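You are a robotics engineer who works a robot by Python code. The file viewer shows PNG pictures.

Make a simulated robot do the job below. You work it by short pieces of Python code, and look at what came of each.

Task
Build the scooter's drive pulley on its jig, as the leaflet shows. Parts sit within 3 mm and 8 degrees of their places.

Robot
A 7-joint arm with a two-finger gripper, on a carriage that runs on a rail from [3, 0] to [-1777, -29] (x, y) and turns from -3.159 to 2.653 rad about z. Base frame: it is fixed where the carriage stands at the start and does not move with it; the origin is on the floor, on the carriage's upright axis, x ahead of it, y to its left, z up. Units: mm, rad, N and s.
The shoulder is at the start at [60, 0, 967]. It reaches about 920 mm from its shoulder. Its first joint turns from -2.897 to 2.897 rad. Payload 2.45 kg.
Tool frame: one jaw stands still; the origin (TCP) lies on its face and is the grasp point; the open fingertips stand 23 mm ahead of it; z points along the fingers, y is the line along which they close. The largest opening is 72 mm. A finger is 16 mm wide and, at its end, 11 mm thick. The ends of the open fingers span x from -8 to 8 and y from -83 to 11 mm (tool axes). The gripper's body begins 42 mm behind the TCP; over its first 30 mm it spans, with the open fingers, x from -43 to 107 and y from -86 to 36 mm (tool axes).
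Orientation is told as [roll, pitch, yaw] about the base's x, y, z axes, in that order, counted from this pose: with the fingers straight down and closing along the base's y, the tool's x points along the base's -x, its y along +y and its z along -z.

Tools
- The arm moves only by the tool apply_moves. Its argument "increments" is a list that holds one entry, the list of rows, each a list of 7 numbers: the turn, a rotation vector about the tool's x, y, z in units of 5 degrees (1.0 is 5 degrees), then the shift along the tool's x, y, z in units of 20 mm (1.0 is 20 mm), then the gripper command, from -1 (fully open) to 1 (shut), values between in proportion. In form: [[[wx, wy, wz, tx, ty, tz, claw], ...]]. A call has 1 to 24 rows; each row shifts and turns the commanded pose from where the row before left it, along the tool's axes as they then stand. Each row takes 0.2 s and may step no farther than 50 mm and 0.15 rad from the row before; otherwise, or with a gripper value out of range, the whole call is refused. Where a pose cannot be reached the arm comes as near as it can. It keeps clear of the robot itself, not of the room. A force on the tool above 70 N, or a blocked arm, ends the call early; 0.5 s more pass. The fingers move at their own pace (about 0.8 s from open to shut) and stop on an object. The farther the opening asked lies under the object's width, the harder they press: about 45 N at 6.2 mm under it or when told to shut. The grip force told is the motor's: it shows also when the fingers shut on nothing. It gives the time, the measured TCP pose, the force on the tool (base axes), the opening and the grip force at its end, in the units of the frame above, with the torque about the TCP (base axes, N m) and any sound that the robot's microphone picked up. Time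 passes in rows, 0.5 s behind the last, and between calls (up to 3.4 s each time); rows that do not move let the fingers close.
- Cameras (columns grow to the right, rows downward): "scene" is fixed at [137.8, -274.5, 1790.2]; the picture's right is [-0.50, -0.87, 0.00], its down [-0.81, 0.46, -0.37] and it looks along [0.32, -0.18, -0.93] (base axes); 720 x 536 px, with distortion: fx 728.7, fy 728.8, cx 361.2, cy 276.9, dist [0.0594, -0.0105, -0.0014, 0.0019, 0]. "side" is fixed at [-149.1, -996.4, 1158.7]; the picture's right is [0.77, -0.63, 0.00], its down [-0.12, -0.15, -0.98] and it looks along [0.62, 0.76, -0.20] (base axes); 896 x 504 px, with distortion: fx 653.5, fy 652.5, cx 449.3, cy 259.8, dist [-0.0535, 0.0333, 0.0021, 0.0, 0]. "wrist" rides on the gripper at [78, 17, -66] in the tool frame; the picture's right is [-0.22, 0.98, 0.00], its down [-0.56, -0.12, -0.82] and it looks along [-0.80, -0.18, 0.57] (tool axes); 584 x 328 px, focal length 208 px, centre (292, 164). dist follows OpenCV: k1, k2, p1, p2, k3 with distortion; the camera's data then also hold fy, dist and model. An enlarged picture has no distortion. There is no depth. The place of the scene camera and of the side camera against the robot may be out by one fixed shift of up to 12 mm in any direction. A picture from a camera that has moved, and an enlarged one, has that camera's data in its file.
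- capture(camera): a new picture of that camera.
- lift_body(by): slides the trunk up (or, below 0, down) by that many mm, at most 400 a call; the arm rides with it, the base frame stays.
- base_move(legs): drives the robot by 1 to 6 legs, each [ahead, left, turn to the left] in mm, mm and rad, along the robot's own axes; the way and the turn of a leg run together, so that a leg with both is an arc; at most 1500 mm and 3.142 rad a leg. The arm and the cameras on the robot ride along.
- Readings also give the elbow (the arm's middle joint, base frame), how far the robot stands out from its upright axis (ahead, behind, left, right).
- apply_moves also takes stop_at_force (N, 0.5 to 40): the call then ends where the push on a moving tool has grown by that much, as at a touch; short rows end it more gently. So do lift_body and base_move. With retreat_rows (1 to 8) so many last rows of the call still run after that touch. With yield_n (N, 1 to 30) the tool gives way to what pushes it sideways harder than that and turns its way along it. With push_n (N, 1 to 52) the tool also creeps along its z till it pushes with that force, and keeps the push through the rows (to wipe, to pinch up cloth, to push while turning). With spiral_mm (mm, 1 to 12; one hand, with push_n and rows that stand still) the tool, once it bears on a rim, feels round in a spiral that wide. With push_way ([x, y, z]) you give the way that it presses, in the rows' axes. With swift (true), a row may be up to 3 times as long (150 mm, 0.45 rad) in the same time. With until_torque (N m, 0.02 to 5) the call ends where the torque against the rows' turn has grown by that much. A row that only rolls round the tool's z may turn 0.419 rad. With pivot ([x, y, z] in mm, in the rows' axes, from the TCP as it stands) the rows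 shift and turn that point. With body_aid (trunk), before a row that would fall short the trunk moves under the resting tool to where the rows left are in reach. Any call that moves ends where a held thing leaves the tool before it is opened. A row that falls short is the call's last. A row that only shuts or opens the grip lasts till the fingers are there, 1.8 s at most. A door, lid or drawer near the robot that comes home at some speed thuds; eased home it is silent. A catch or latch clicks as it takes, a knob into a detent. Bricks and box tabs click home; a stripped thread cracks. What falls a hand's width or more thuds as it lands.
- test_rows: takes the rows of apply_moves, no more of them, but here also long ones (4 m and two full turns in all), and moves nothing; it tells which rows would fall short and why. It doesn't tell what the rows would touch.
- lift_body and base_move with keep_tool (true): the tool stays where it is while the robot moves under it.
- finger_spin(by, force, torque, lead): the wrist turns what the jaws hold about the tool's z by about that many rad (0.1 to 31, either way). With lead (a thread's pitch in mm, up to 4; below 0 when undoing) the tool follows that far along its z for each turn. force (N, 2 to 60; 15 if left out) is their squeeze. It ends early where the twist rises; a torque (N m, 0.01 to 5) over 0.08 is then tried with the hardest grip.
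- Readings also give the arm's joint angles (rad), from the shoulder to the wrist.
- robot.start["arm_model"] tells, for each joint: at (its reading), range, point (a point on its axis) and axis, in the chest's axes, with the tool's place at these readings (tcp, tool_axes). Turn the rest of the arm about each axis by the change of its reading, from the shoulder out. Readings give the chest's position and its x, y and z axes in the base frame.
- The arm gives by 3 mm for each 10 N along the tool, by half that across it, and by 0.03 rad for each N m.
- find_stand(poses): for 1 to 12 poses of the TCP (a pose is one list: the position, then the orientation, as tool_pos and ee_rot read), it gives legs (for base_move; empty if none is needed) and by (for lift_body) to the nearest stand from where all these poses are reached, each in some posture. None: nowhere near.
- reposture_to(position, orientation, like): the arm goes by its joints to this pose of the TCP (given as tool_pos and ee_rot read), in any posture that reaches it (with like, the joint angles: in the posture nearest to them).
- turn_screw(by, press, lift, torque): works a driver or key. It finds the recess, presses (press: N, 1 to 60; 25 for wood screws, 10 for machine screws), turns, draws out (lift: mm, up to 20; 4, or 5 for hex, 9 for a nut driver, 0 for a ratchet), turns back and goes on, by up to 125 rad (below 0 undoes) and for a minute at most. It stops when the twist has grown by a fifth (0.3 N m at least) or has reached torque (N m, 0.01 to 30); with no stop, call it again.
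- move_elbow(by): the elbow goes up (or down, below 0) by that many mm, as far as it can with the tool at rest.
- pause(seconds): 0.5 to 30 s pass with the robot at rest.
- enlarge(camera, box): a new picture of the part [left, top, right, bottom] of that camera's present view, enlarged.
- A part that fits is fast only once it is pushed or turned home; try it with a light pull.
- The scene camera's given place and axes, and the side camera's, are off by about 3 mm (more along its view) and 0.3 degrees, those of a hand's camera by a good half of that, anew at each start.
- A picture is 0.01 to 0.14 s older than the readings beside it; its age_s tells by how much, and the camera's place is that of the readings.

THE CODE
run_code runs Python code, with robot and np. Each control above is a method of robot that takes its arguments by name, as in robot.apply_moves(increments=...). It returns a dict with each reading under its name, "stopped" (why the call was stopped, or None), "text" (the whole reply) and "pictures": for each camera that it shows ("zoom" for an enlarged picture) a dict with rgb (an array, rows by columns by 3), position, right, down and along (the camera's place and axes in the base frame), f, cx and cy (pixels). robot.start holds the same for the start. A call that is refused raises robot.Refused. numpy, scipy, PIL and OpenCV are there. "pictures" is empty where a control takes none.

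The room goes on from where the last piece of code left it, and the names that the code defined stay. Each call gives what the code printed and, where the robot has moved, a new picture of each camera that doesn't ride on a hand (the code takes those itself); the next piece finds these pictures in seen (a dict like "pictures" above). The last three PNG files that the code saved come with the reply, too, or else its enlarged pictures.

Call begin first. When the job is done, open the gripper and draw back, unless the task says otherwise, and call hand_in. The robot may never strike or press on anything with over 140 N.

Request:
begin()

```text
The code runs in /workdir/runs/start0.
clock: 0.0
tool_pos: [88.1, -366.0, 1115.9]
ee_rot: [0.0, 0.0, 0.0]
wrist_force: [-0.2, 0.2, 0.6]
moment: [-0.01, 0.03, 0.01]
gripper_width: 72.1
grasp_force: 0.2
joint angles: [0.649, 0.04, -0.876, 1.89, -0.386, 1.452, -1.953]
elbow: [75.0, -50.9, 1372.5]
trunk travel left (down, up): [-450.0, 140.0]
robot x, y, heading: [0.5, 1.5, -0.001]
stands out: [218.0, 1989.0, 218.0, 452.0]
chest position: [0.5, -0.3, 966.7]
chest axes: [[1.0, 0.0, 0.0], [0.0, 1.0, 0.0], [0.0, 0.0, 1.0]]
at 0 s; pictures: scene, side
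```

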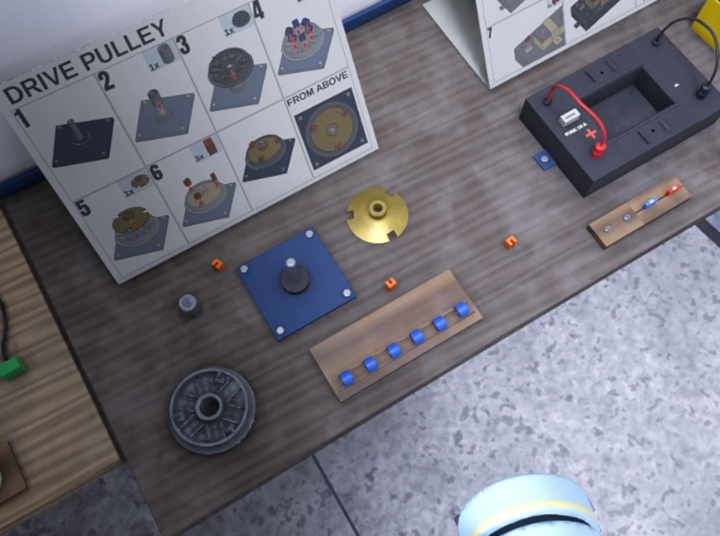

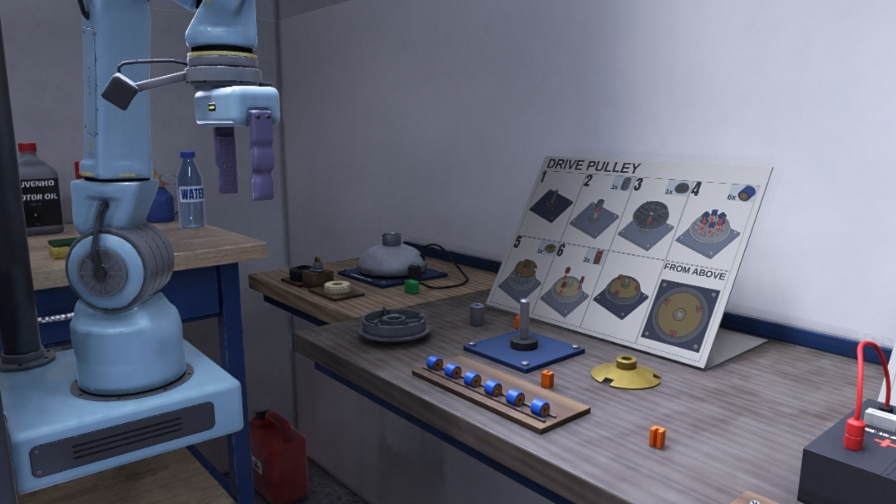

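```python
from PIL import Image
print(robot.start.keys())
print(robot.start['arm_model'])
def sv(p,name):
    Image.fromarray(p['rgb'] if isinstance(p,dict) else p).save(name)
r=robot.enlarge(camera='scene',box=[0,0,200,150]); sv(r['pictures']['zoom'],'a.png')
print({k:v for k,v in r['pictures']['zoom'].items() if k!='rgb'}, r['pictures']['zoom']['rgb'].shape)
r=robot.enlarge(camera='scene',box=[180,0,380,150]); sv(r['pictures']['zoom'],'b.png')
r=robot.enlarge(camera='scene',box=[70,130,270,280]); sv(r['pictures']['zoom'],'c.png')
```

```text
dict_keys(['stopped', 'text', 'clock', 'tool_pos', 'ee_rot', 'wrist_force', 'moment', 'gripper_width', 'grasp_force', 'joint angles', 'elbow', 'trunk travel left (down, up)', 'robot x, y, heading', 'stands out', 'chest position', 'chest axes', 'pictures', 'arm_model'])
{'at': [0.64979, 0.03997, -0.87528, 1.89089, -0.38537, 1.45246, -1.95372], 'range': [[-2.86234, 2.86234], [-1.46608, 2.05949], [-2.56563, 2.56563], [0.03491, 2.56563], [-2.86234, 2.86234], [-2.86234, 2.86234], [-3.00197, 3.00197]], 'point': [[60.0, 0.0, -168.4], [60.0, 0.0, 0.0], [63.9, -2.9, 121.7], [74.6, -48.0, 404.6], [79.8, -158.4, 405.4], [87.0, -365.7, 330.8], [87.0, -365.7, 260.8]], 'axis': [[0.0, 0.0, -1.0], [0.605, 0.7963, 0.0], [0.0318, -0.0241, 0.9992], [0.9985, 0.0461, -0.0306], [0.033, -0.9403, -0.3387], [0.8033, -0.3235, -0.5001], [0.0001, 0.0, -1.0]], 'slides': [False, False, False, False, False, False, False], 'tcp': [87.0, -365.7, 149.2], 'tool_axes': [[-1.0, 0.0, -0.0001], [0.0, 1.0, 0.0], [0.0001, 0.0, -1.0]]}
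{'position': array([ 137.8, -274.5, 1790.2]), 'right': array([-0.4979, -0.8673,  0.    ]), 'down': array([-0.806 ,  0.4627, -0.3692]), 'along': array([ 0.3202, -0.1838, -0.9293]), 'f': 2645.3, 'cx': 1297.0, 'cy': 993.2, 'age_s': 0.106} (540, 720, 3)
at 0 s; pictures: a.png, b.png, c.png
```

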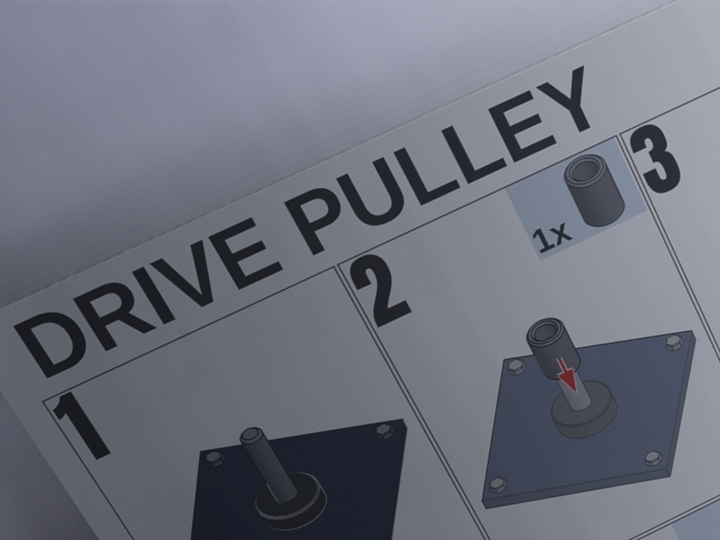

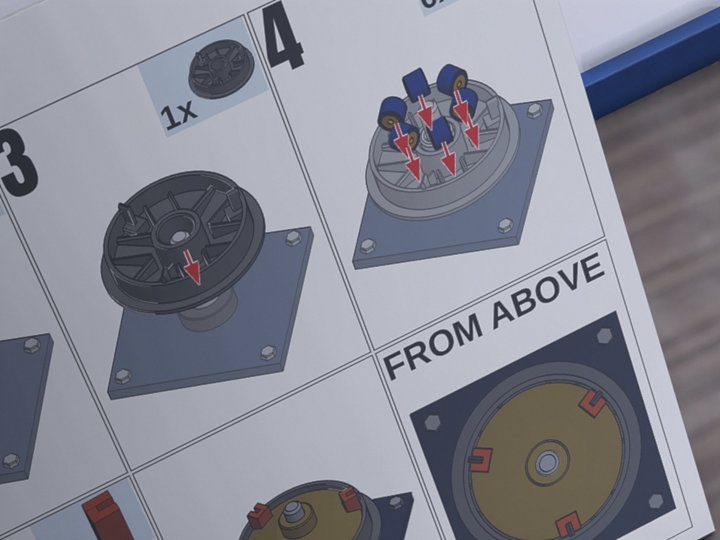

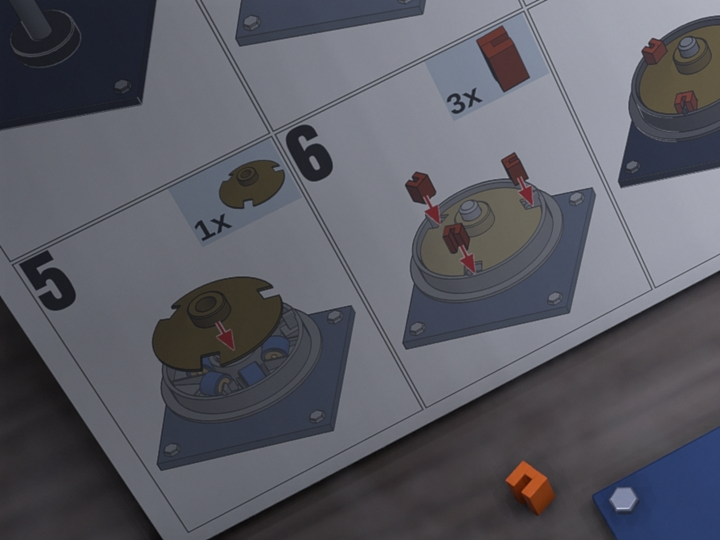

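```python
def zoom(cam,box,name=None,gain=1.0):
    r=robot.enlarge(camera=cam,box=[int(b) for b in box]); p=r['pictures']['zoom']
    if name: sv(np.clip(p['rgb']*gain,0,255).astype(np.uint8),name)
    return p
zoom('side',[660,170,780,260],'a.png',1.3)
zoom('side',[630,255,740,365],'b.png',1.3)
zoom('side',[490,230,650,340],'c.png',1.3)
```

```text
at 0 s; pictures: a.png, b.png, c.png
```

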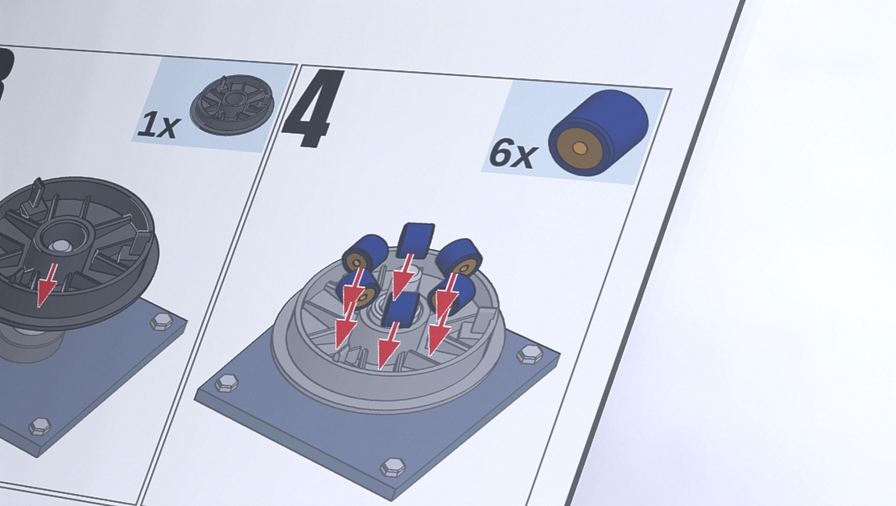

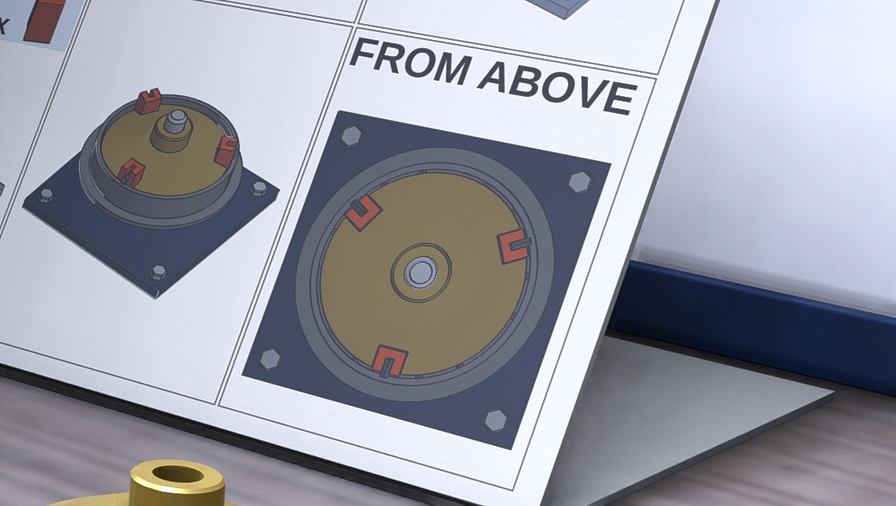

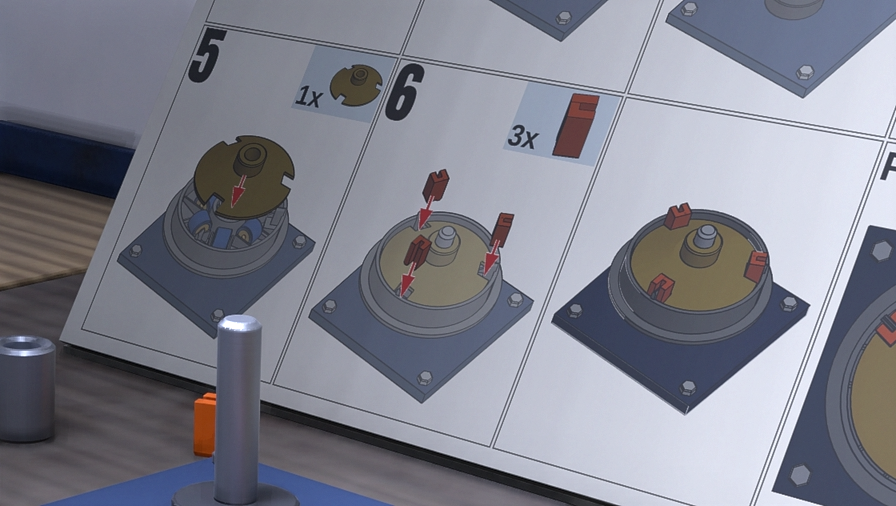

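```python
zoom('scene',[150,355,280,465],'a.png',1.4)
zoom('scene',[330,170,450,300],'b.png',1.2)
zoom('scene',[160,220,360,350],'c.png',1.3)
```

```text
at 0 s; pictures: a.png, b.png, c.png
```

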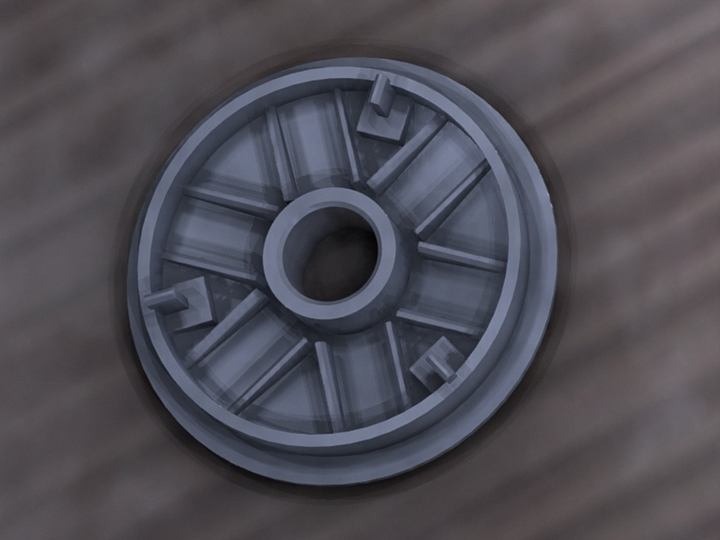

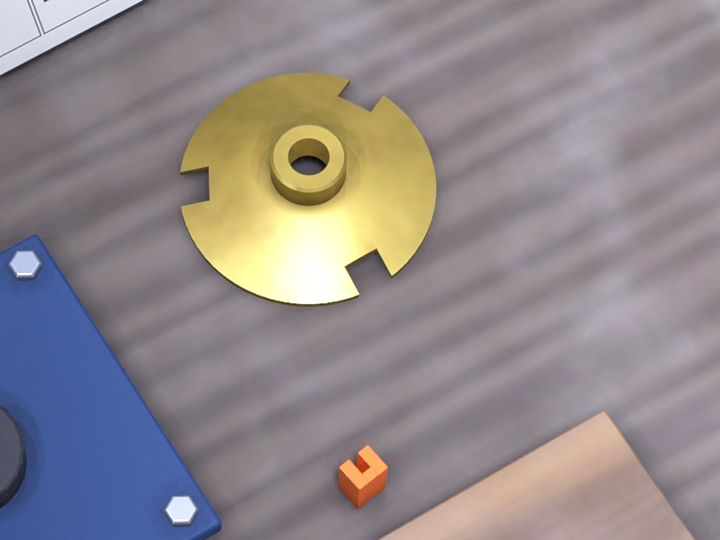

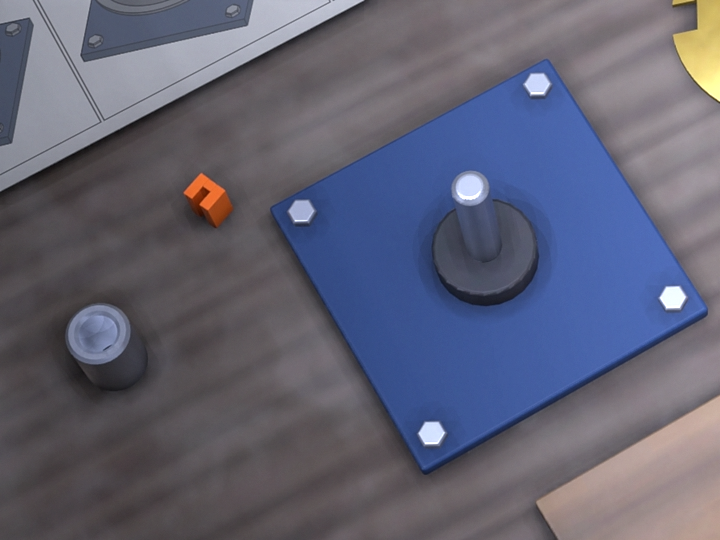

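```python
zoom('side',[345,285,495,370],'a.png',1.3)
zoom('side',[400,340,600,450],'b.png',1.3)
zoom('side',[520,340,680,455],'c.png',1.3)
```

```text
at 0 s; pictures: a.png, b.png, c.png
```

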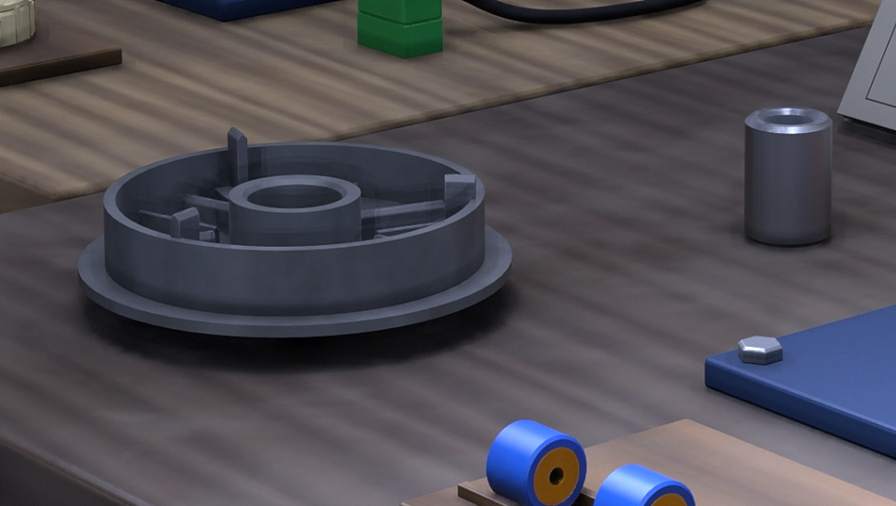

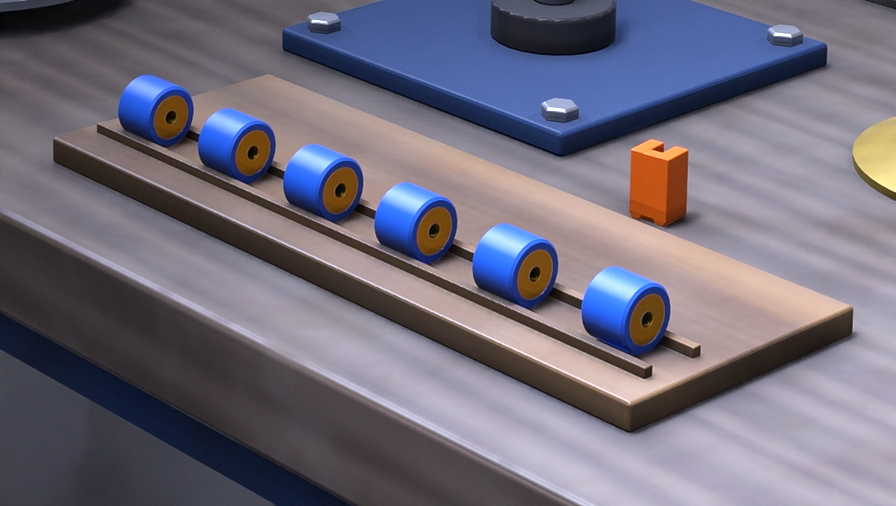

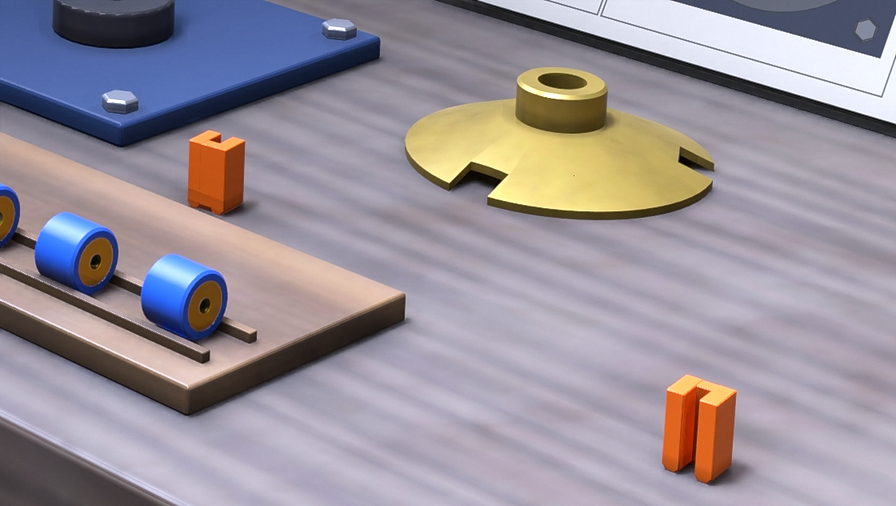

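```python
import cv2
from scipy.spatial.transform import Rotation as Rot
from scipy.optimize import least_squares
np.set_printoptions(precision=2,suppress=True,linewidth=150)
def ray(p,u,v):
    if 'dist' in p and p['dist'] is not None:
        K=np.array([[p['f'],0,p['cx']],[0,p.get('fy',p['f']),p['cy']],[0,0,1.]])
        x,y=cv2.undistortPoints(np.array([[[u,v]]],float),K,np.array(p['dist'],float))[0,0]
    else:
        x=(u-p['cx'])/p['f']; y=(v-p['cy'])/p['f']
    d=np.array(p['along'])+x*np.array(p['right'])+y*np.array(p['down'])
    return np.array(p['position'],float), d/np.linalg.norm(d)
def tri(*obs):
    A=np.zeros((3,3)); b=np.zeros(3); rs=[]
    for p,u,v in obs:
        o,d=ray(p,u,v); M=np.eye(3)-np.outer(d,d); A+=M; b+=M@o; rs.append((o,M))
    X=np.linalg.solve(A,b)
    return X,[round(float(np.linalg.norm(M@(X-o))),2) for o,M in rs]
def onz(p,u,v,z):
    o,d=ray(p,u,v); return o+d*(z-o[2])/d[2]
def proj(p,X):
    X=np.atleast_2d(X)-np.array(p['position']); z=X@np.array(p['along'])
    return np.stack([p['cx']+p['f']*(X@np.array(p['right']))/z,p['cy']+p['f']*(X@np.array(p['down']))/z],-1)
S1=zoom('scene',[150,355,280,465]);S2=zoom('scene',[330,170,450,300]);S3=zoom('scene',[160,220,360,350])
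D1=zoom('side',[345,285,495,370]);D2=zoom('side',[400,340,600,450]);D3=zoom('side',[520,340,680,455]);D4=zoom('side',[490,230,650,340])
print('shaft top',tri((S3,470,186),(D4,239,320)))
print('bush top',tri((S3,98,333),(D1,788,119)))
print('pulley hub',tri((S1,330,253),(D1,295,193)))
print('plate hub',tri((S2,309,157),(D3,562,80)))
print('bolt',tri((S3,431,433),(D1,760,344)), tri((S3,673,297),(D2,560,106)), tri((S3,537,84),(D2,785,32)))
print('slider',tri((S2,363,464),(D3,217,139)))
print('slider bottom', tri((S2,359,507),(D3,223,214)))
print('board corner',tri((S2,605,412),(D3,404,295)))
r=robot.capture(camera='wrist'); p=r['pictures']['wrist']; sv(p,'a.png'); print({k:v for k,v in p.items() if k!='rgb'}); print(r['text'])
```

```text
shaft top (array([ 497.61, -375.88,  923.7 ]), [2.58, 2.58])
bush top (array([ 532.54, -235.8 ,  879.8 ]), [2.03, 2.03])
pulley hub (array([ 394.14, -201.01,  876.54]), [1.98, 1.98])
plate hub (array([ 531.4 , -526.53,  871.39]), [2.62, 2.62])
bolt (array([ 444.68, -325.16,  857.78]), [2.29, 2.29]) (array([ 446.68, -429.02,  857.53]), [2.67, 2.67]) (array([ 550.69, -426.64,  857.33]), [2.48, 2.48])
slider (array([ 427.33, -486.32,  866.48]), [3.2, 3.2])
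slider bottom (array([ 425.79, -485.66,  842.62]), [0.99, 0.99])
board corner (array([ 407.55, -568.95,  853.54]), [2.91, 2.91])
{'position': array([  10.7, -346.5, 1181.4]), 'right': array([ 0.22,  0.98, -0.  ]), 'down': array([ 0.56, -0.12,  0.82]), 'along': array([ 0.8 , -0.18, -0.57]), 'f': 208.0, 'cx': 292.0, 'cy': 164.0, 'age_s': 0.045}
taken
at 0 s; pictures: a.png
```

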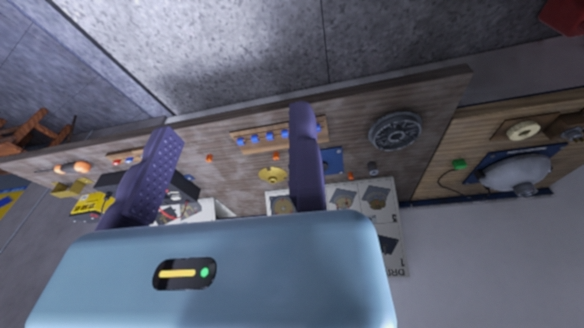

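```python
R0=np.diag([-1.,1,-1])
def Rof(e): return Rot.from_euler('xyz',e).as_matrix()@R0
def eof(R): return Rot.from_matrix(R@R0).as_euler('xyz')
def Ryaw(deg): return Rof([0,0,np.radians(deg)])
ST={'r':robot.start,'g':-1.0}
def upd(r):
    if 'tool_pos' in r: ST['r']=r
    return r
def pose():
    r=ST['r']; return np.array(r['tool_pos'],float),Rof(r['ee_rot'])
def show(r=None):
    r=r or ST['r']
    print('t',r['clock'],'pos',np.array(r['tool_pos']),'rot',np.degrees(r['ee_rot']),'F',r['wrist_force'],'M',r['moment'],'w',r['gripper_width'],'gf',r['grasp_force'],'stop',r['stopped'])
G1=zoom('side',[150,70,330,210],'a.png',1.3)
r=upd(robot.apply_moves(increments=[[[0,0,0,0,0,0,1]]])); print(r['text']); print(r.keys(), r['pictures'].keys())
G2=zoom('side',[150,70,330,210],'b.png',1.3)
p=zoom('wrist',[100,60,420,240],'c.png',1.2);print({k:v for k,v in p.items() if k!='rgb'},p['rgb'].shape)
```

```text
clock: 0.9
tool_pos: [88.3, -366.0, 1116.0]
ee_rot: [0.0, 0.0, 0.0]
wrist_force: [0.0, 0.2, -0.1]
mean force: [-0.23, 0.07, 0.15]
moment: [-0.02, 0.01, 0.0]
gripper_width: 0.2
grasp_force: 28.9
joint angles: [0.649, 0.04, -0.874, 1.89, -0.386, 1.452, -1.955]
elbow: [75.0, -50.9, 1372.5]
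joints allow a turn about the tool's z of: [6.283, -1.047]
trunk travel left (down, up): [-450.0, 140.0]
robot x, y, heading: [0.5, 1.5, -0.001]
stands out: [218.0, 1989.0, 218.0, 444.0]
chest position: [0.5, -0.3, 966.7]
chest axes: [[1.0, 0.0, 0.0], [0.0, 1.0, 0.0], [0.0, 0.0, 1.0]]
dict_keys(['stopped', 'text', 'clock', 'tool_pos', 'ee_rot', 'wrist_force', 'mean force', 'moment', 'gripper_width', 'grasp_force', 'joint angles', 'elbow', "joints allow a turn about the tool's z of", 'trunk travel left (down, up)', 'robot x, y, heading', 'stands out', 'chest position', 'chest axes', 'pictures']) dict_keys([])
{'position': array([  10.8, -346.5, 1181.5]), 'right': array([ 0.22,  0.98, -0.  ]), 'down': array([ 0.56, -0.12,  0.82]), 'along': array([ 0.8 , -0.18, -0.57]), 'f': 379.0, 'cx': 350.3, 'cy': 189.5, 'age_s': 0.029} (328, 584, 3)
at 1 s; pictures: scene, side, a.png, b.png, c.png
```

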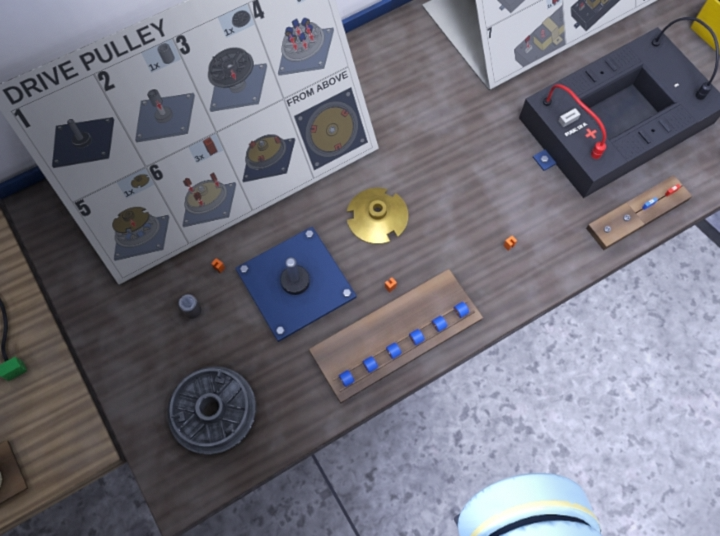

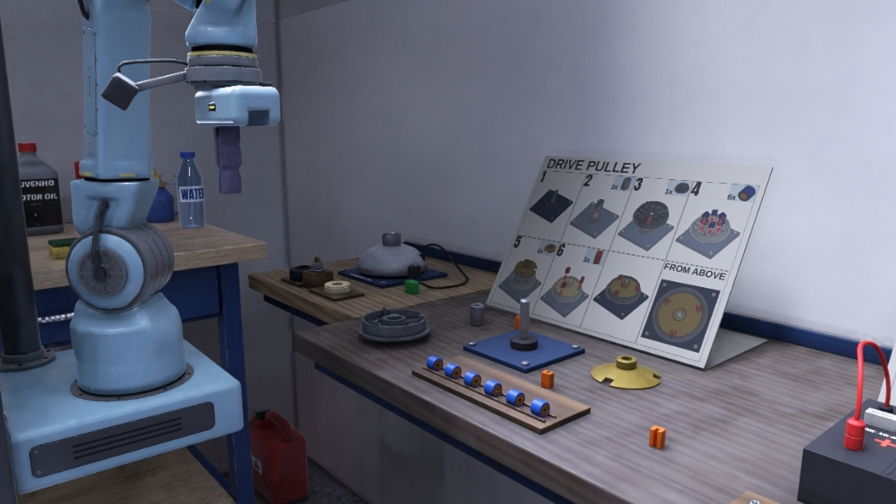

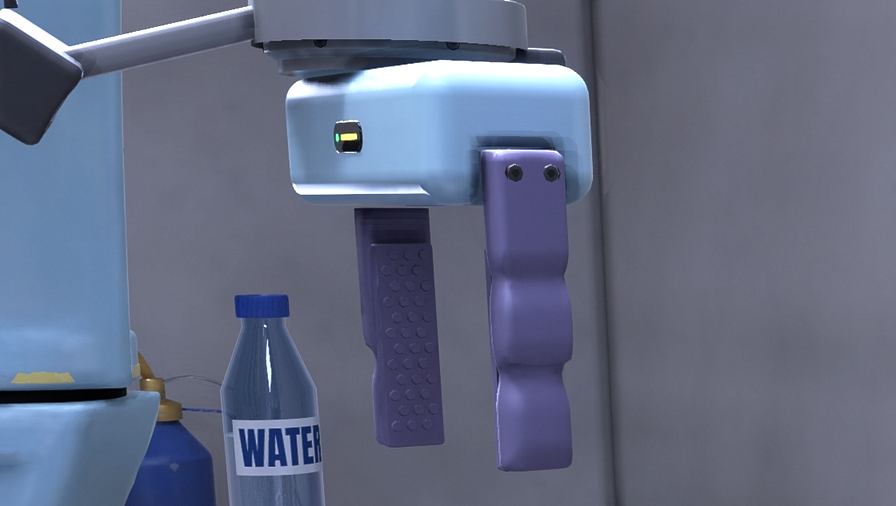

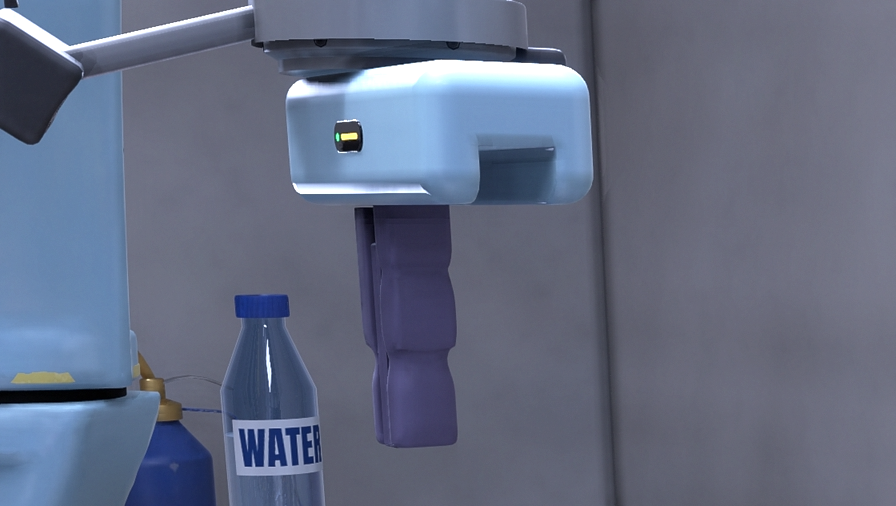

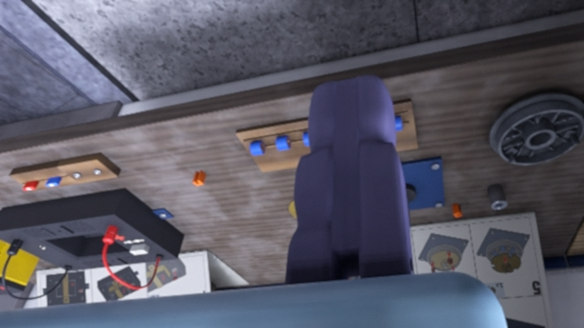

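```python
sc=seen['scene']; sd=seen['side']
print({k:v for k,v in sc.items() if k!='rgb'})
print('leaflet bottom L',onz(sc,120,283,843),'bottom R',onz(sc,379,149,843), 'top L',tri((sc,0,82),(sd,545,156)))
print('side top R',ray(sd,773,167))
def claw(w): return float(np.clip(1-2*w/72.0,-1,1))
def mkrows(p0,Ra,p1,Rb,g,step=40,rstep=0.13,n=None):
    rv=Rot.from_matrix(Ra.T@Rb).as_rotvec(); d=np.array(p1,float)-p0
    if n is None: n=int(max(1,np.ceil(np.linalg.norm(d)/step),np.ceil(np.linalg.norm(rv)/rstep)))
    rows=[];R=Ra.copy()
    for i in range(n):
        t=R.T@(d/n)
        rows.append([*(rv/n/np.radians(5)),*(t/20),g]); R=R@Rot.from_rotvec(rv/n).as_matrix()
    return [[float(x) for x in r] for r in rows]
p0,Ra=pose()
for tgt,yaw in [([450,-376,1050],0),([497,-376,920],0),([497,-376,920],90),([497,-376,920],-90),([497,-376,920],-170),([394,-201,890],0),([340,-640,880],0)]:
    r=robot.test_rows(increments=[mkrows(p0,Ra,tgt,Ryaw(yaw),1,n=10)]); print(tgt,yaw,r['text'])
```

```text
{'position': array([ 137.8, -274.5, 1790.2]), 'right': array([-0.5 , -0.87,  0.  ]), 'down': array([-0.81,  0.46, -0.37]), 'along': array([ 0.32, -0.18, -0.93]), 'f': 728.7, 'cx': 361.2, 'cy': 276.9, 'fy': 728.8, 'dist': array([ 0.06, -0.01, -0.  ,  0.  ,  0.  ]), 'model': 'radial', 'age_s': 0.123}
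leaflet bottom L [ 622.81 -166.89  843.  ] bottom R [ 629.83 -587.65  843.  ] top L (array([ 758.73, -173.87, 1114.25]), [8.18, 8.18])
side top R (array([-149.1, -996.4, 1158.7]), array([ 0.91,  0.41, -0.05]))
[450, -376, 1050] 0 every row is in reach
[497, -376, 920] 0 every row is in reach
[497, -376, 920] 90 every row is in reach
[497, -376, 920] -90 every row is in reach
[497, -376, 920] -170 every row is in reach
[394, -201, 890] 0 every row is in reach
[340, -640, 880] 0 every row is in reach
at 1 s; pictures: scene, side
```

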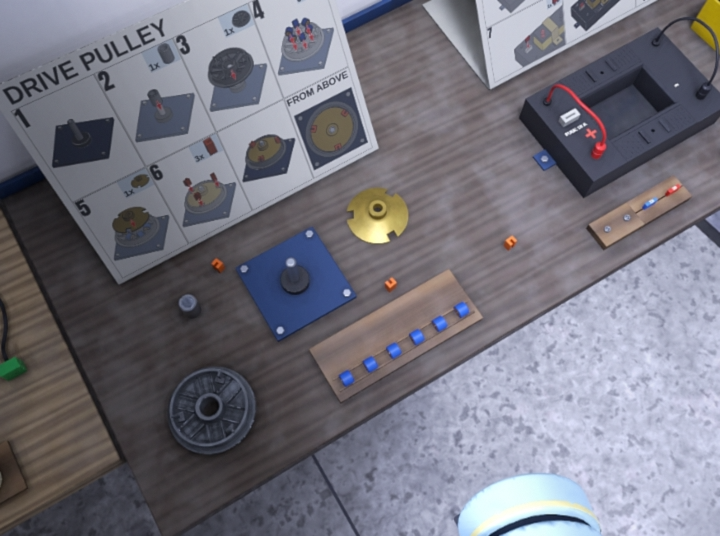

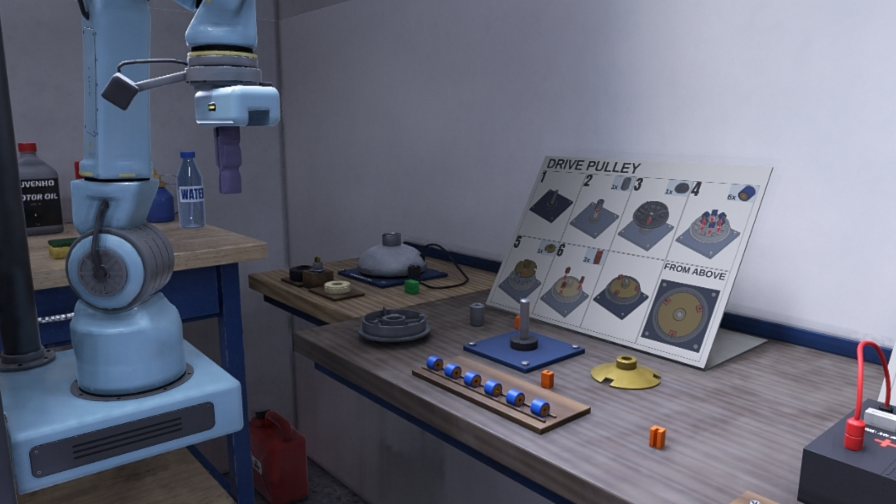

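```python
REF={}
def zc(cam,X,half=None,name=None,gain=1.2):
    """6x zoom about a 3D point"""
    base=seen[cam]; W,H=(720,536) if cam=='scene' else (896,504)
    K=np.array([[base['f'],0,base['cx']],[0,base['fy'],base['cy']],[0,0,1.]])
    d=np.array(X,float)-base['position']; c=np.array([d@base['right'],d@base['down'],d@base['along']])
    u,v=cv2.projectPoints(c[None],np.zeros(3),np.zeros(3),K,np.array(base['dist'],float))[0][0,0]
    hw=half or W/12; hh=hw*H/W
    u=np.clip(u,hw,W-hw); v=np.clip(v,hh,H-hh)
    return zoom(cam,[round(u-hw),round(v-hh),round(u+hw),round(v+hh)],name,gain)
for nm,X in dict(jig=[497,-376,880],bush=[532,-236,862],pulley=[394,-201,865],plate=[531,-526,855],s1=[427,-486,855],s2=onz(sc,217,264,855),s3=onz(sc,510,242,855),r1=onz(sc,370,364,862),r2=onz(sc,440,324,862)).items():
    REF[nm]={c:zc(c,X) for c in ('scene','side')}
    print(nm,np.array(X))
def go(p1,R1=None,g=None,step=40,rstep=0.13,settle=0,n=None,**kw):
    p0,Ra=pose()
    if R1 is None: R1=Ra
    if np.isscalar(R1): R1=Ryaw(R1)
    if g is None: g=ST['g']
    ST['g']=g
    rows=mkrows(p0,Ra,p1,R1,g,step,rstep,n)+[[0,0,0,0,0,0,g]]*settle
    while rows:
        r=upd(robot.apply_moves(increments=[rows[:24]],**kw)); rows=rows[24:]
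        if r['stopped']: break
    return r
r=go([440,-376,1020],0,g=-1); show()
r=upd(robot.pause(seconds=0.5)); show()
print(r['text'])
r=robot.capture(camera='wrist'); p=r['pictures']['wrist']; sv(p,'a.png')
```

```text
jig [ 497 -376  880]
bush [ 532 -236  862]
pulley [ 394 -201  865]
plate [ 531 -526  855]
s1 [ 427 -486  855]
s2 [ 576.42 -295.31  855.  ]
s3 [ 401.77 -666.62  855.  ]
r1 [ 345.6  -407.01  862.  ]
r2 [ 346.58 -515.6   862.  ]
t 3.4 pos [ 437.5 -373.8 1020.8] rot [0.11 0.11 0.  ] F [-0.6, -0.2, -0.9] M [0.01, -0.01, 0.01] w 71.8 gf 0.1 stop None
t 3.9 pos [ 437.4 -374.  1020.6] rot [0.11 0.   0.  ] F [0.2, -0.1, -0.2] M [0.01, 0.0, 0.02] w 71.8 gf 0.2 stop None
clock: 3.9
tool_pos: [437.4, -374.0, 1020.6]
ee_rot: [0.002, 0.0, 0.0]
wrist_force: [0.2, -0.1, -0.2]
mean force: [-0.07, -0.36, -0.13]
moment: [0.01, 0.0, 0.02]
gripper_width: 71.8
grasp_force: 0.2
joint angles: [0.382, 0.548, -0.609, 1.534, -0.059, 1.377, -1.443]
elbow: [270.9, -110.9, 1295.8]
trunk travel left (down, up): [-450.0, 140.0]
robot x, y, heading: [0.5, 1.5, -0.001]
stands out: [498.0, 1989.0, 218.0, 459.0]
chest position: [-0.1, -0.2, 967.1]
chest axes: [[1.0, 0.0, 0.0], [0.0, 1.0, 0.0], [0.0, 0.0, 1.0]]
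at 4 s; pictures: scene, side, a.png
```

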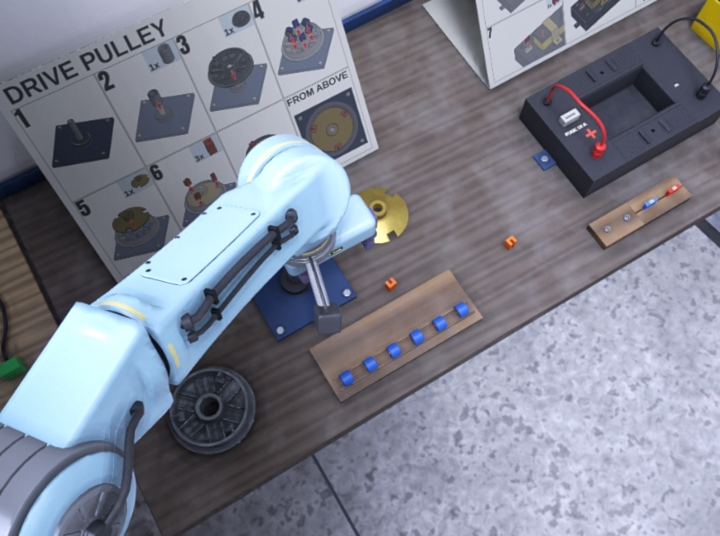

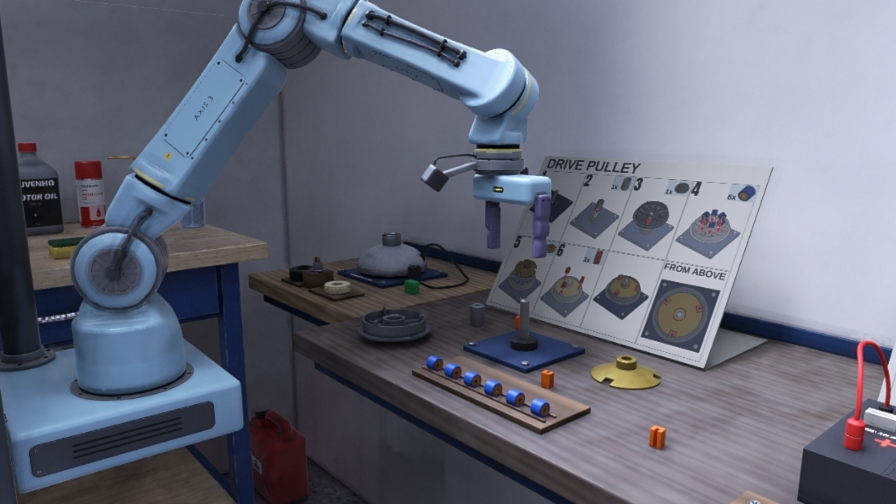

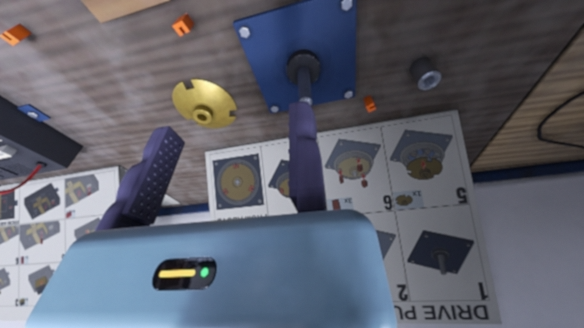

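```python
r=upd(robot.apply_moves(increments=[[[0,0,0,0,0,0,-1]]])); show()
for i in range(3):
    go([440,-376,1020],0); show()
for d in ([1,0,0],[1,0,0],[-1,0,0],[0,1,0],[0,-1,0],[0,-1,0],[0,0,-1],[0,0,1],[0.3,0,0],[0.3,0,0]):
    p0,_=pose(); go(p0+d,None); print(d,pose()[0]-p0, np.degrees(ST['r']['ee_rot']))
print(repr(ST['r']['tool_pos']),repr(ST['r']['ee_rot']))
p=robot.capture(camera='wrist')['pictures']['wrist']
print([list(p[k]) for k in ('position','right','down','along')])
```

```text
t 4.1 pos [ 437.4 -374.  1020.6] rot [0.11 0.   0.  ] F [-0.3, -1.3, -0.9] M [-0.03, -0.01, 0.02] w 71.8 gf 0.0 stop None
t 4.7 pos [ 442.1 -377.4 1020.2] rot [0.11 0.11 0.  ] F [-0.1, -0.3, -1.0] M [0.01, 0.03, 0.03] w 71.8 gf 0.0 stop None
t 5.1 pos [ 438.6 -375.7 1020.9] rot [0.11 0.   0.  ] F [-0.3, 0.5, 0.1] M [-0.01, -0.01, 0.0] w 71.8 gf 0.1 stop None
t 5.8 pos [ 440.1 -375.4 1019. ] rot [-0.34 -0.17 -0.11] F [0.7, -0.2, -0.2] M [0.02, 0.03, 0.04] w 71.8 gf 0.1 stop None
[1, 0, 0] [ 1.5 -1.   0.8] [-0.34 -0.17 -0.11]
[1, 0, 0] [ 1.7 -1.  -0.4] [-0.34 -0.17 -0.06]
[-1, 0, 0] [-1.3  0.2 -1.2] [-0.34 -0.17 -0.11]
[0, 1, 0] [-0.3  2.6 -1.2] [-0.34 -0.17 -0.11]
[0, -1, 0] [-1.1 -1.9  1.1] [-0.34 -0.17 -0.11]
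[0, -1, 0] [-1.  -0.9  0.2] [-0.34 -0.17 -0.11]
[0, 0, -1] [ 2.7 -0.9 -0.1] [-0.34 -0.17 -0.06]
[0, 0, 1] [0.9 1.9 0.4] [-0.34 -0.17 -0.11]
[0.3, 0, 0] [-1.9 -1.6 -1.4] [-0.34 -0.17 -0.11]
[0.3, 0, 0] [ 2.2 -0.1 -0.3] [-0.34 -0.17 -0.06]
[443.5, -378.1, 1016.9] [-0.006, -0.003, -0.001]
[[np.float64(366.5), np.float64(-359.5), np.float64(1084.0)], [np.float64(0.2188), np.float64(0.9758), np.float64(-0.006)], [np.float64(0.5594), np.float64(-0.1203), np.float64(0.8202)], [np.float64(0.7995), np.float64(-0.1828), np.float64(-0.5721)]]
at 11 s; pictures: scene, side
```

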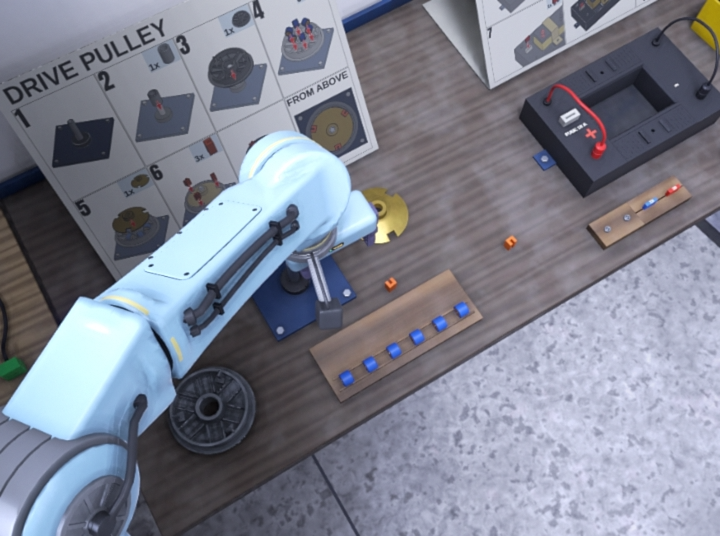

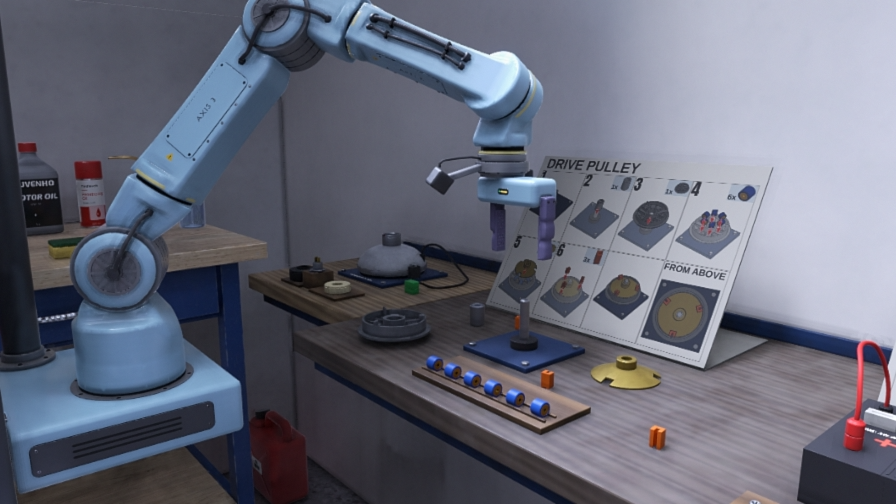

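```python
def gray(p): return cv2.cvtColor(p['rgb'],cv2.COLOR_RGB2GRAY).astype(np.float32)
def match(tpl,img):
    m=cv2.matchTemplate(img,tpl,cv2.TM_CCOEFF_NORMED); _,mx,_,(x,y)=cv2.minMaxLoc(m)
    def sub(a,b,c): 
        d=a-2*b+c; return 0 if d==0 else 0.5*(a-c)/d
    dx=sub(*m[y,x-1:x+2]) if 0<x<m.shape[1]-1 else 0
    dy=sub(*m[y-1:y+2,x]) if 0<y<m.shape[0]-1 else 0
    return x+dx+(tpl.shape[1]-1)/2,y+dy+(tpl.shape[0]-1)/2,mx
bs=[430,150,580,234]; bc=[280,200,400,290]
A=zoom('side',bs,'a.png');B=zoom('scene',bc,'b.png')
r=upd(robot.pause(seconds=0.5)); show()
p=robot.capture(camera='wrist')['pictures']['wrist']; P,R=pose(); print(R.T@(p['position']-P))
```

```text
t 11.0 pos [ 443.3 -378.1 1016.9] rot [-0.34 -0.17 -0.11] F [-0.9, -0.1, -0.8] M [0.02, 0.05, 0.0] w 71.8 gf 0.1 stop None
[ 76.84  18.14 -67.44]
at 11 s; pictures: scene, side, a.png, b.png
```

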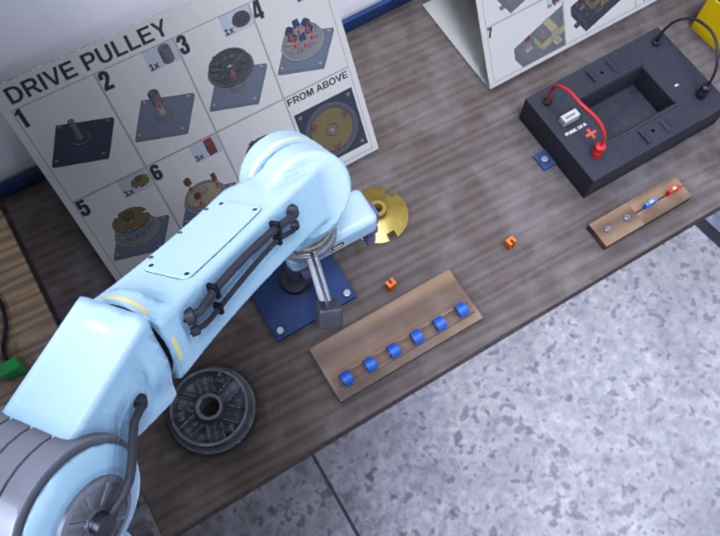

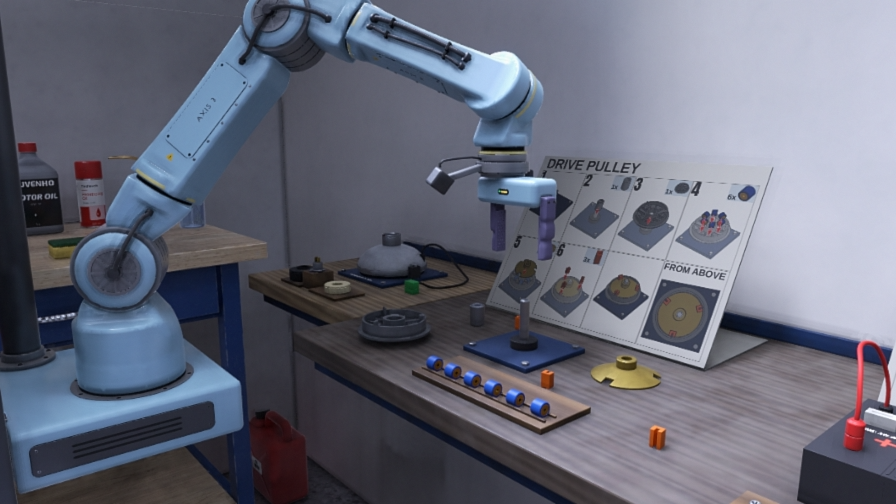

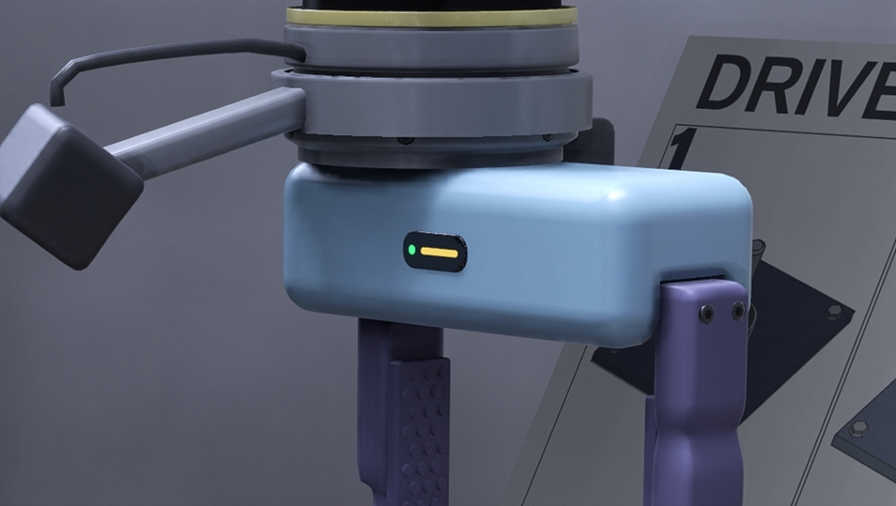

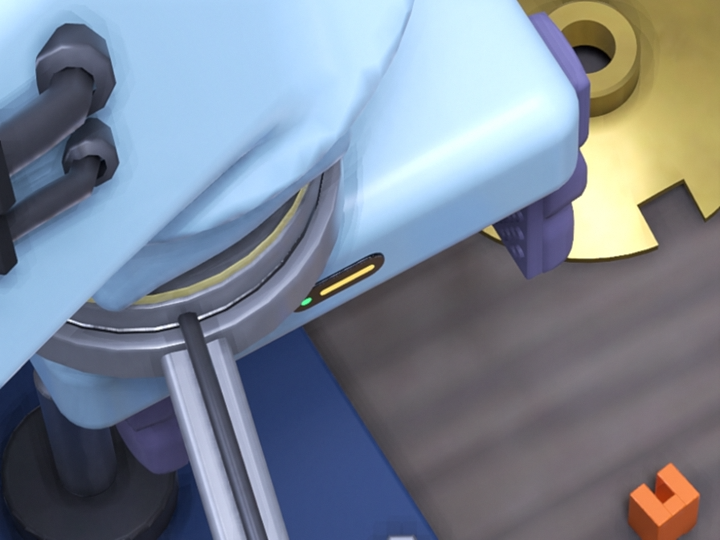

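```python
def ledpx(p):
    a=p['rgb'].astype(float); s=a[...,1]-np.maximum(a[...,0],a[...,2]); 
    m=(s>35)&(a[...,1]>140)
    n,lab,st,ce=cv2.connectedComponentsWithStats(m.astype(np.uint8))
    if n<2: return None
    c=np.array(a.shape[1::-1])/2
    k=1+np.argmin(np.linalg.norm(ce[1:]-c,axis=1)+1e4*(st[1:,4]<8))
    mk=cv2.dilate((lab==k).astype(np.uint8),np.ones((5,5)))>0
    w=np.clip(s-10,0,None)*mk; yy,xx=np.mgrid[:a.shape[0],:a.shape[1]]
    return (w*xx).sum()/w.sum(),(w*yy).sum()/w.sum()
def led():
    A=zoom('side',bs);B=zoom('scene',bc); return tri((A,*ledpx(A)),(B,*ledpx(B)))
def rel(d,g=None,extra=0,**kw):
    P,R=pose(); g=ST['g'] if g is None else g
    return upd(robot.apply_moves(increments=[[[0,0,0,*map(float,R.T@np.array(d,float)/20),g]]+[[0,0,0,0,0,0,g]]*extra],**kw))
L0,e=led(); P0,R=pose(); print(L0,e,R.T@(L0-P0)); cum=np.zeros(3)
for d in ([1,0,0],[1,0,0],[-1,0,0],[0,1,0],[0,-1,0],[0,-1,0],[0,0,-1],[0,0,1],[0.3,0,0],[0.3,0,0],[-5,0,0],[0,5,0],[0,0,5],[0,0,0]):
    rel(d); cum+=d; L,e=led(); P,R=pose()
    p=robot.capture(camera='wrist')['pictures']['wrist']
    print('cmd',cum,'true',L-L0,'read',P-P0,'rot',np.degrees(ST['r']['ee_rot']),'cam',p['position']-L, ST['r']['clock'])
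```

```text
[ 421.94 -400.27 1082.52] [2.54, 2.54] [ 21.12 -22.6  -65.55]
cmd [1. 0. 0.] true [ 0.43  0.75 -0.05] read [0.6 0.  1.9] rot [-0.34 -0.17 -0.11] cam [-56.97  41.82   1.82] 11.4
cmd [2. 0. 0.] true [ 0.79  1.36 -0.08] read [1.2 0.8 1.2] rot [-0.34 -0.17 -0.11] cam [-56.73  40.7    0.26] 11.9
cmd [1. 0. 0.] true [0.46 0.95 0.04] read [0.3 0.4 0.2] rot [-0.34 -0.17 -0.11] cam [-56.7   39.81   1.34] 12.4
cmd [1. 1. 0.] true [ 0.27  1.78 -0.25] read [0.1 1.8 1.4] rot [-0.34 -0.17 -0.11] cam [-56.21  42.08   1.23] 12.9
cmd [1. 0. 0.] true [0.43 0.93 0.06] read [ 0.3 -0.7  1.4] rot [-0.34 -0.17 -0.11] cam [-56.27  40.04   0.42] 13.4
cmd [ 1. -1.  0.] true [0.16 0.41 0.03] read [-1.2 -0.1  2. ] rot [-0.34 -0.17 -0.11] cam [-58.21  40.55   0.25] 13.9
cmd [ 1. -1. -1.] true [-0.01  0.05 -0.91] read [-0.8 -1.9  0.3] rot [-0.34 -0.17 -0.11] cam [-56.83  41.22  -0.21] 14.4
cmd [ 1. -1.  0.] true [ 0.09  0.07 -0.65] read [ 0.  -0.3  1.1] rot [-0.34 -0.17 -0.11] cam [-55.93  41.2    1.53] 14.9
cmd [ 1.3 -1.   0. ] true [ 0.53  0.81 -0.14] read [0.5 0.6 2. ] rot [-0.34 -0.17 -0.11] cam [-55.98  42.16   1.02] 15.4
cmd [ 1.6 -1.   0. ] true [1.16 0.65 0.73] read [2.5 0.4 4.3] rot [-0.34 -0.17 -0.06] cam [-55.1   40.92   0.85] 15.9
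cmd [-3.4 -1.   0. ] true [-4.63  0.19  0.02] read [-5.2 -0.6  1.3] rot [-0.34 -0.17 -0.11] cam [-55.21  41.38   1.26] 16.5
cmd [-3.4  4.   0. ] true [-3.27  5.1  -0.27] read [-3.8  3.9  0.9] rot [-0.46 -0.06  0.  ] cam [-57.27  41.47   1.05] 17.1
cmd [-3.4  4.   5. ] true [-3.51  5.53  5.27] read [-3.5  5.4  5.9] rot [-0.34 -0.06 -0.11] cam [-57.04  40.74   0.81] 17.8
cmd [-3.4  4.   5. ] true [-3.58  5.55  4.88] read [-3.5  5.4  5.6] rot [-0.34 -0.06 -0.11] cam [-56.96  40.71   0.9 ] 18.1
at 18 s; pictures: scene, side, 130_zoom.png, 133_zoom.png, 134_zoom.png
```

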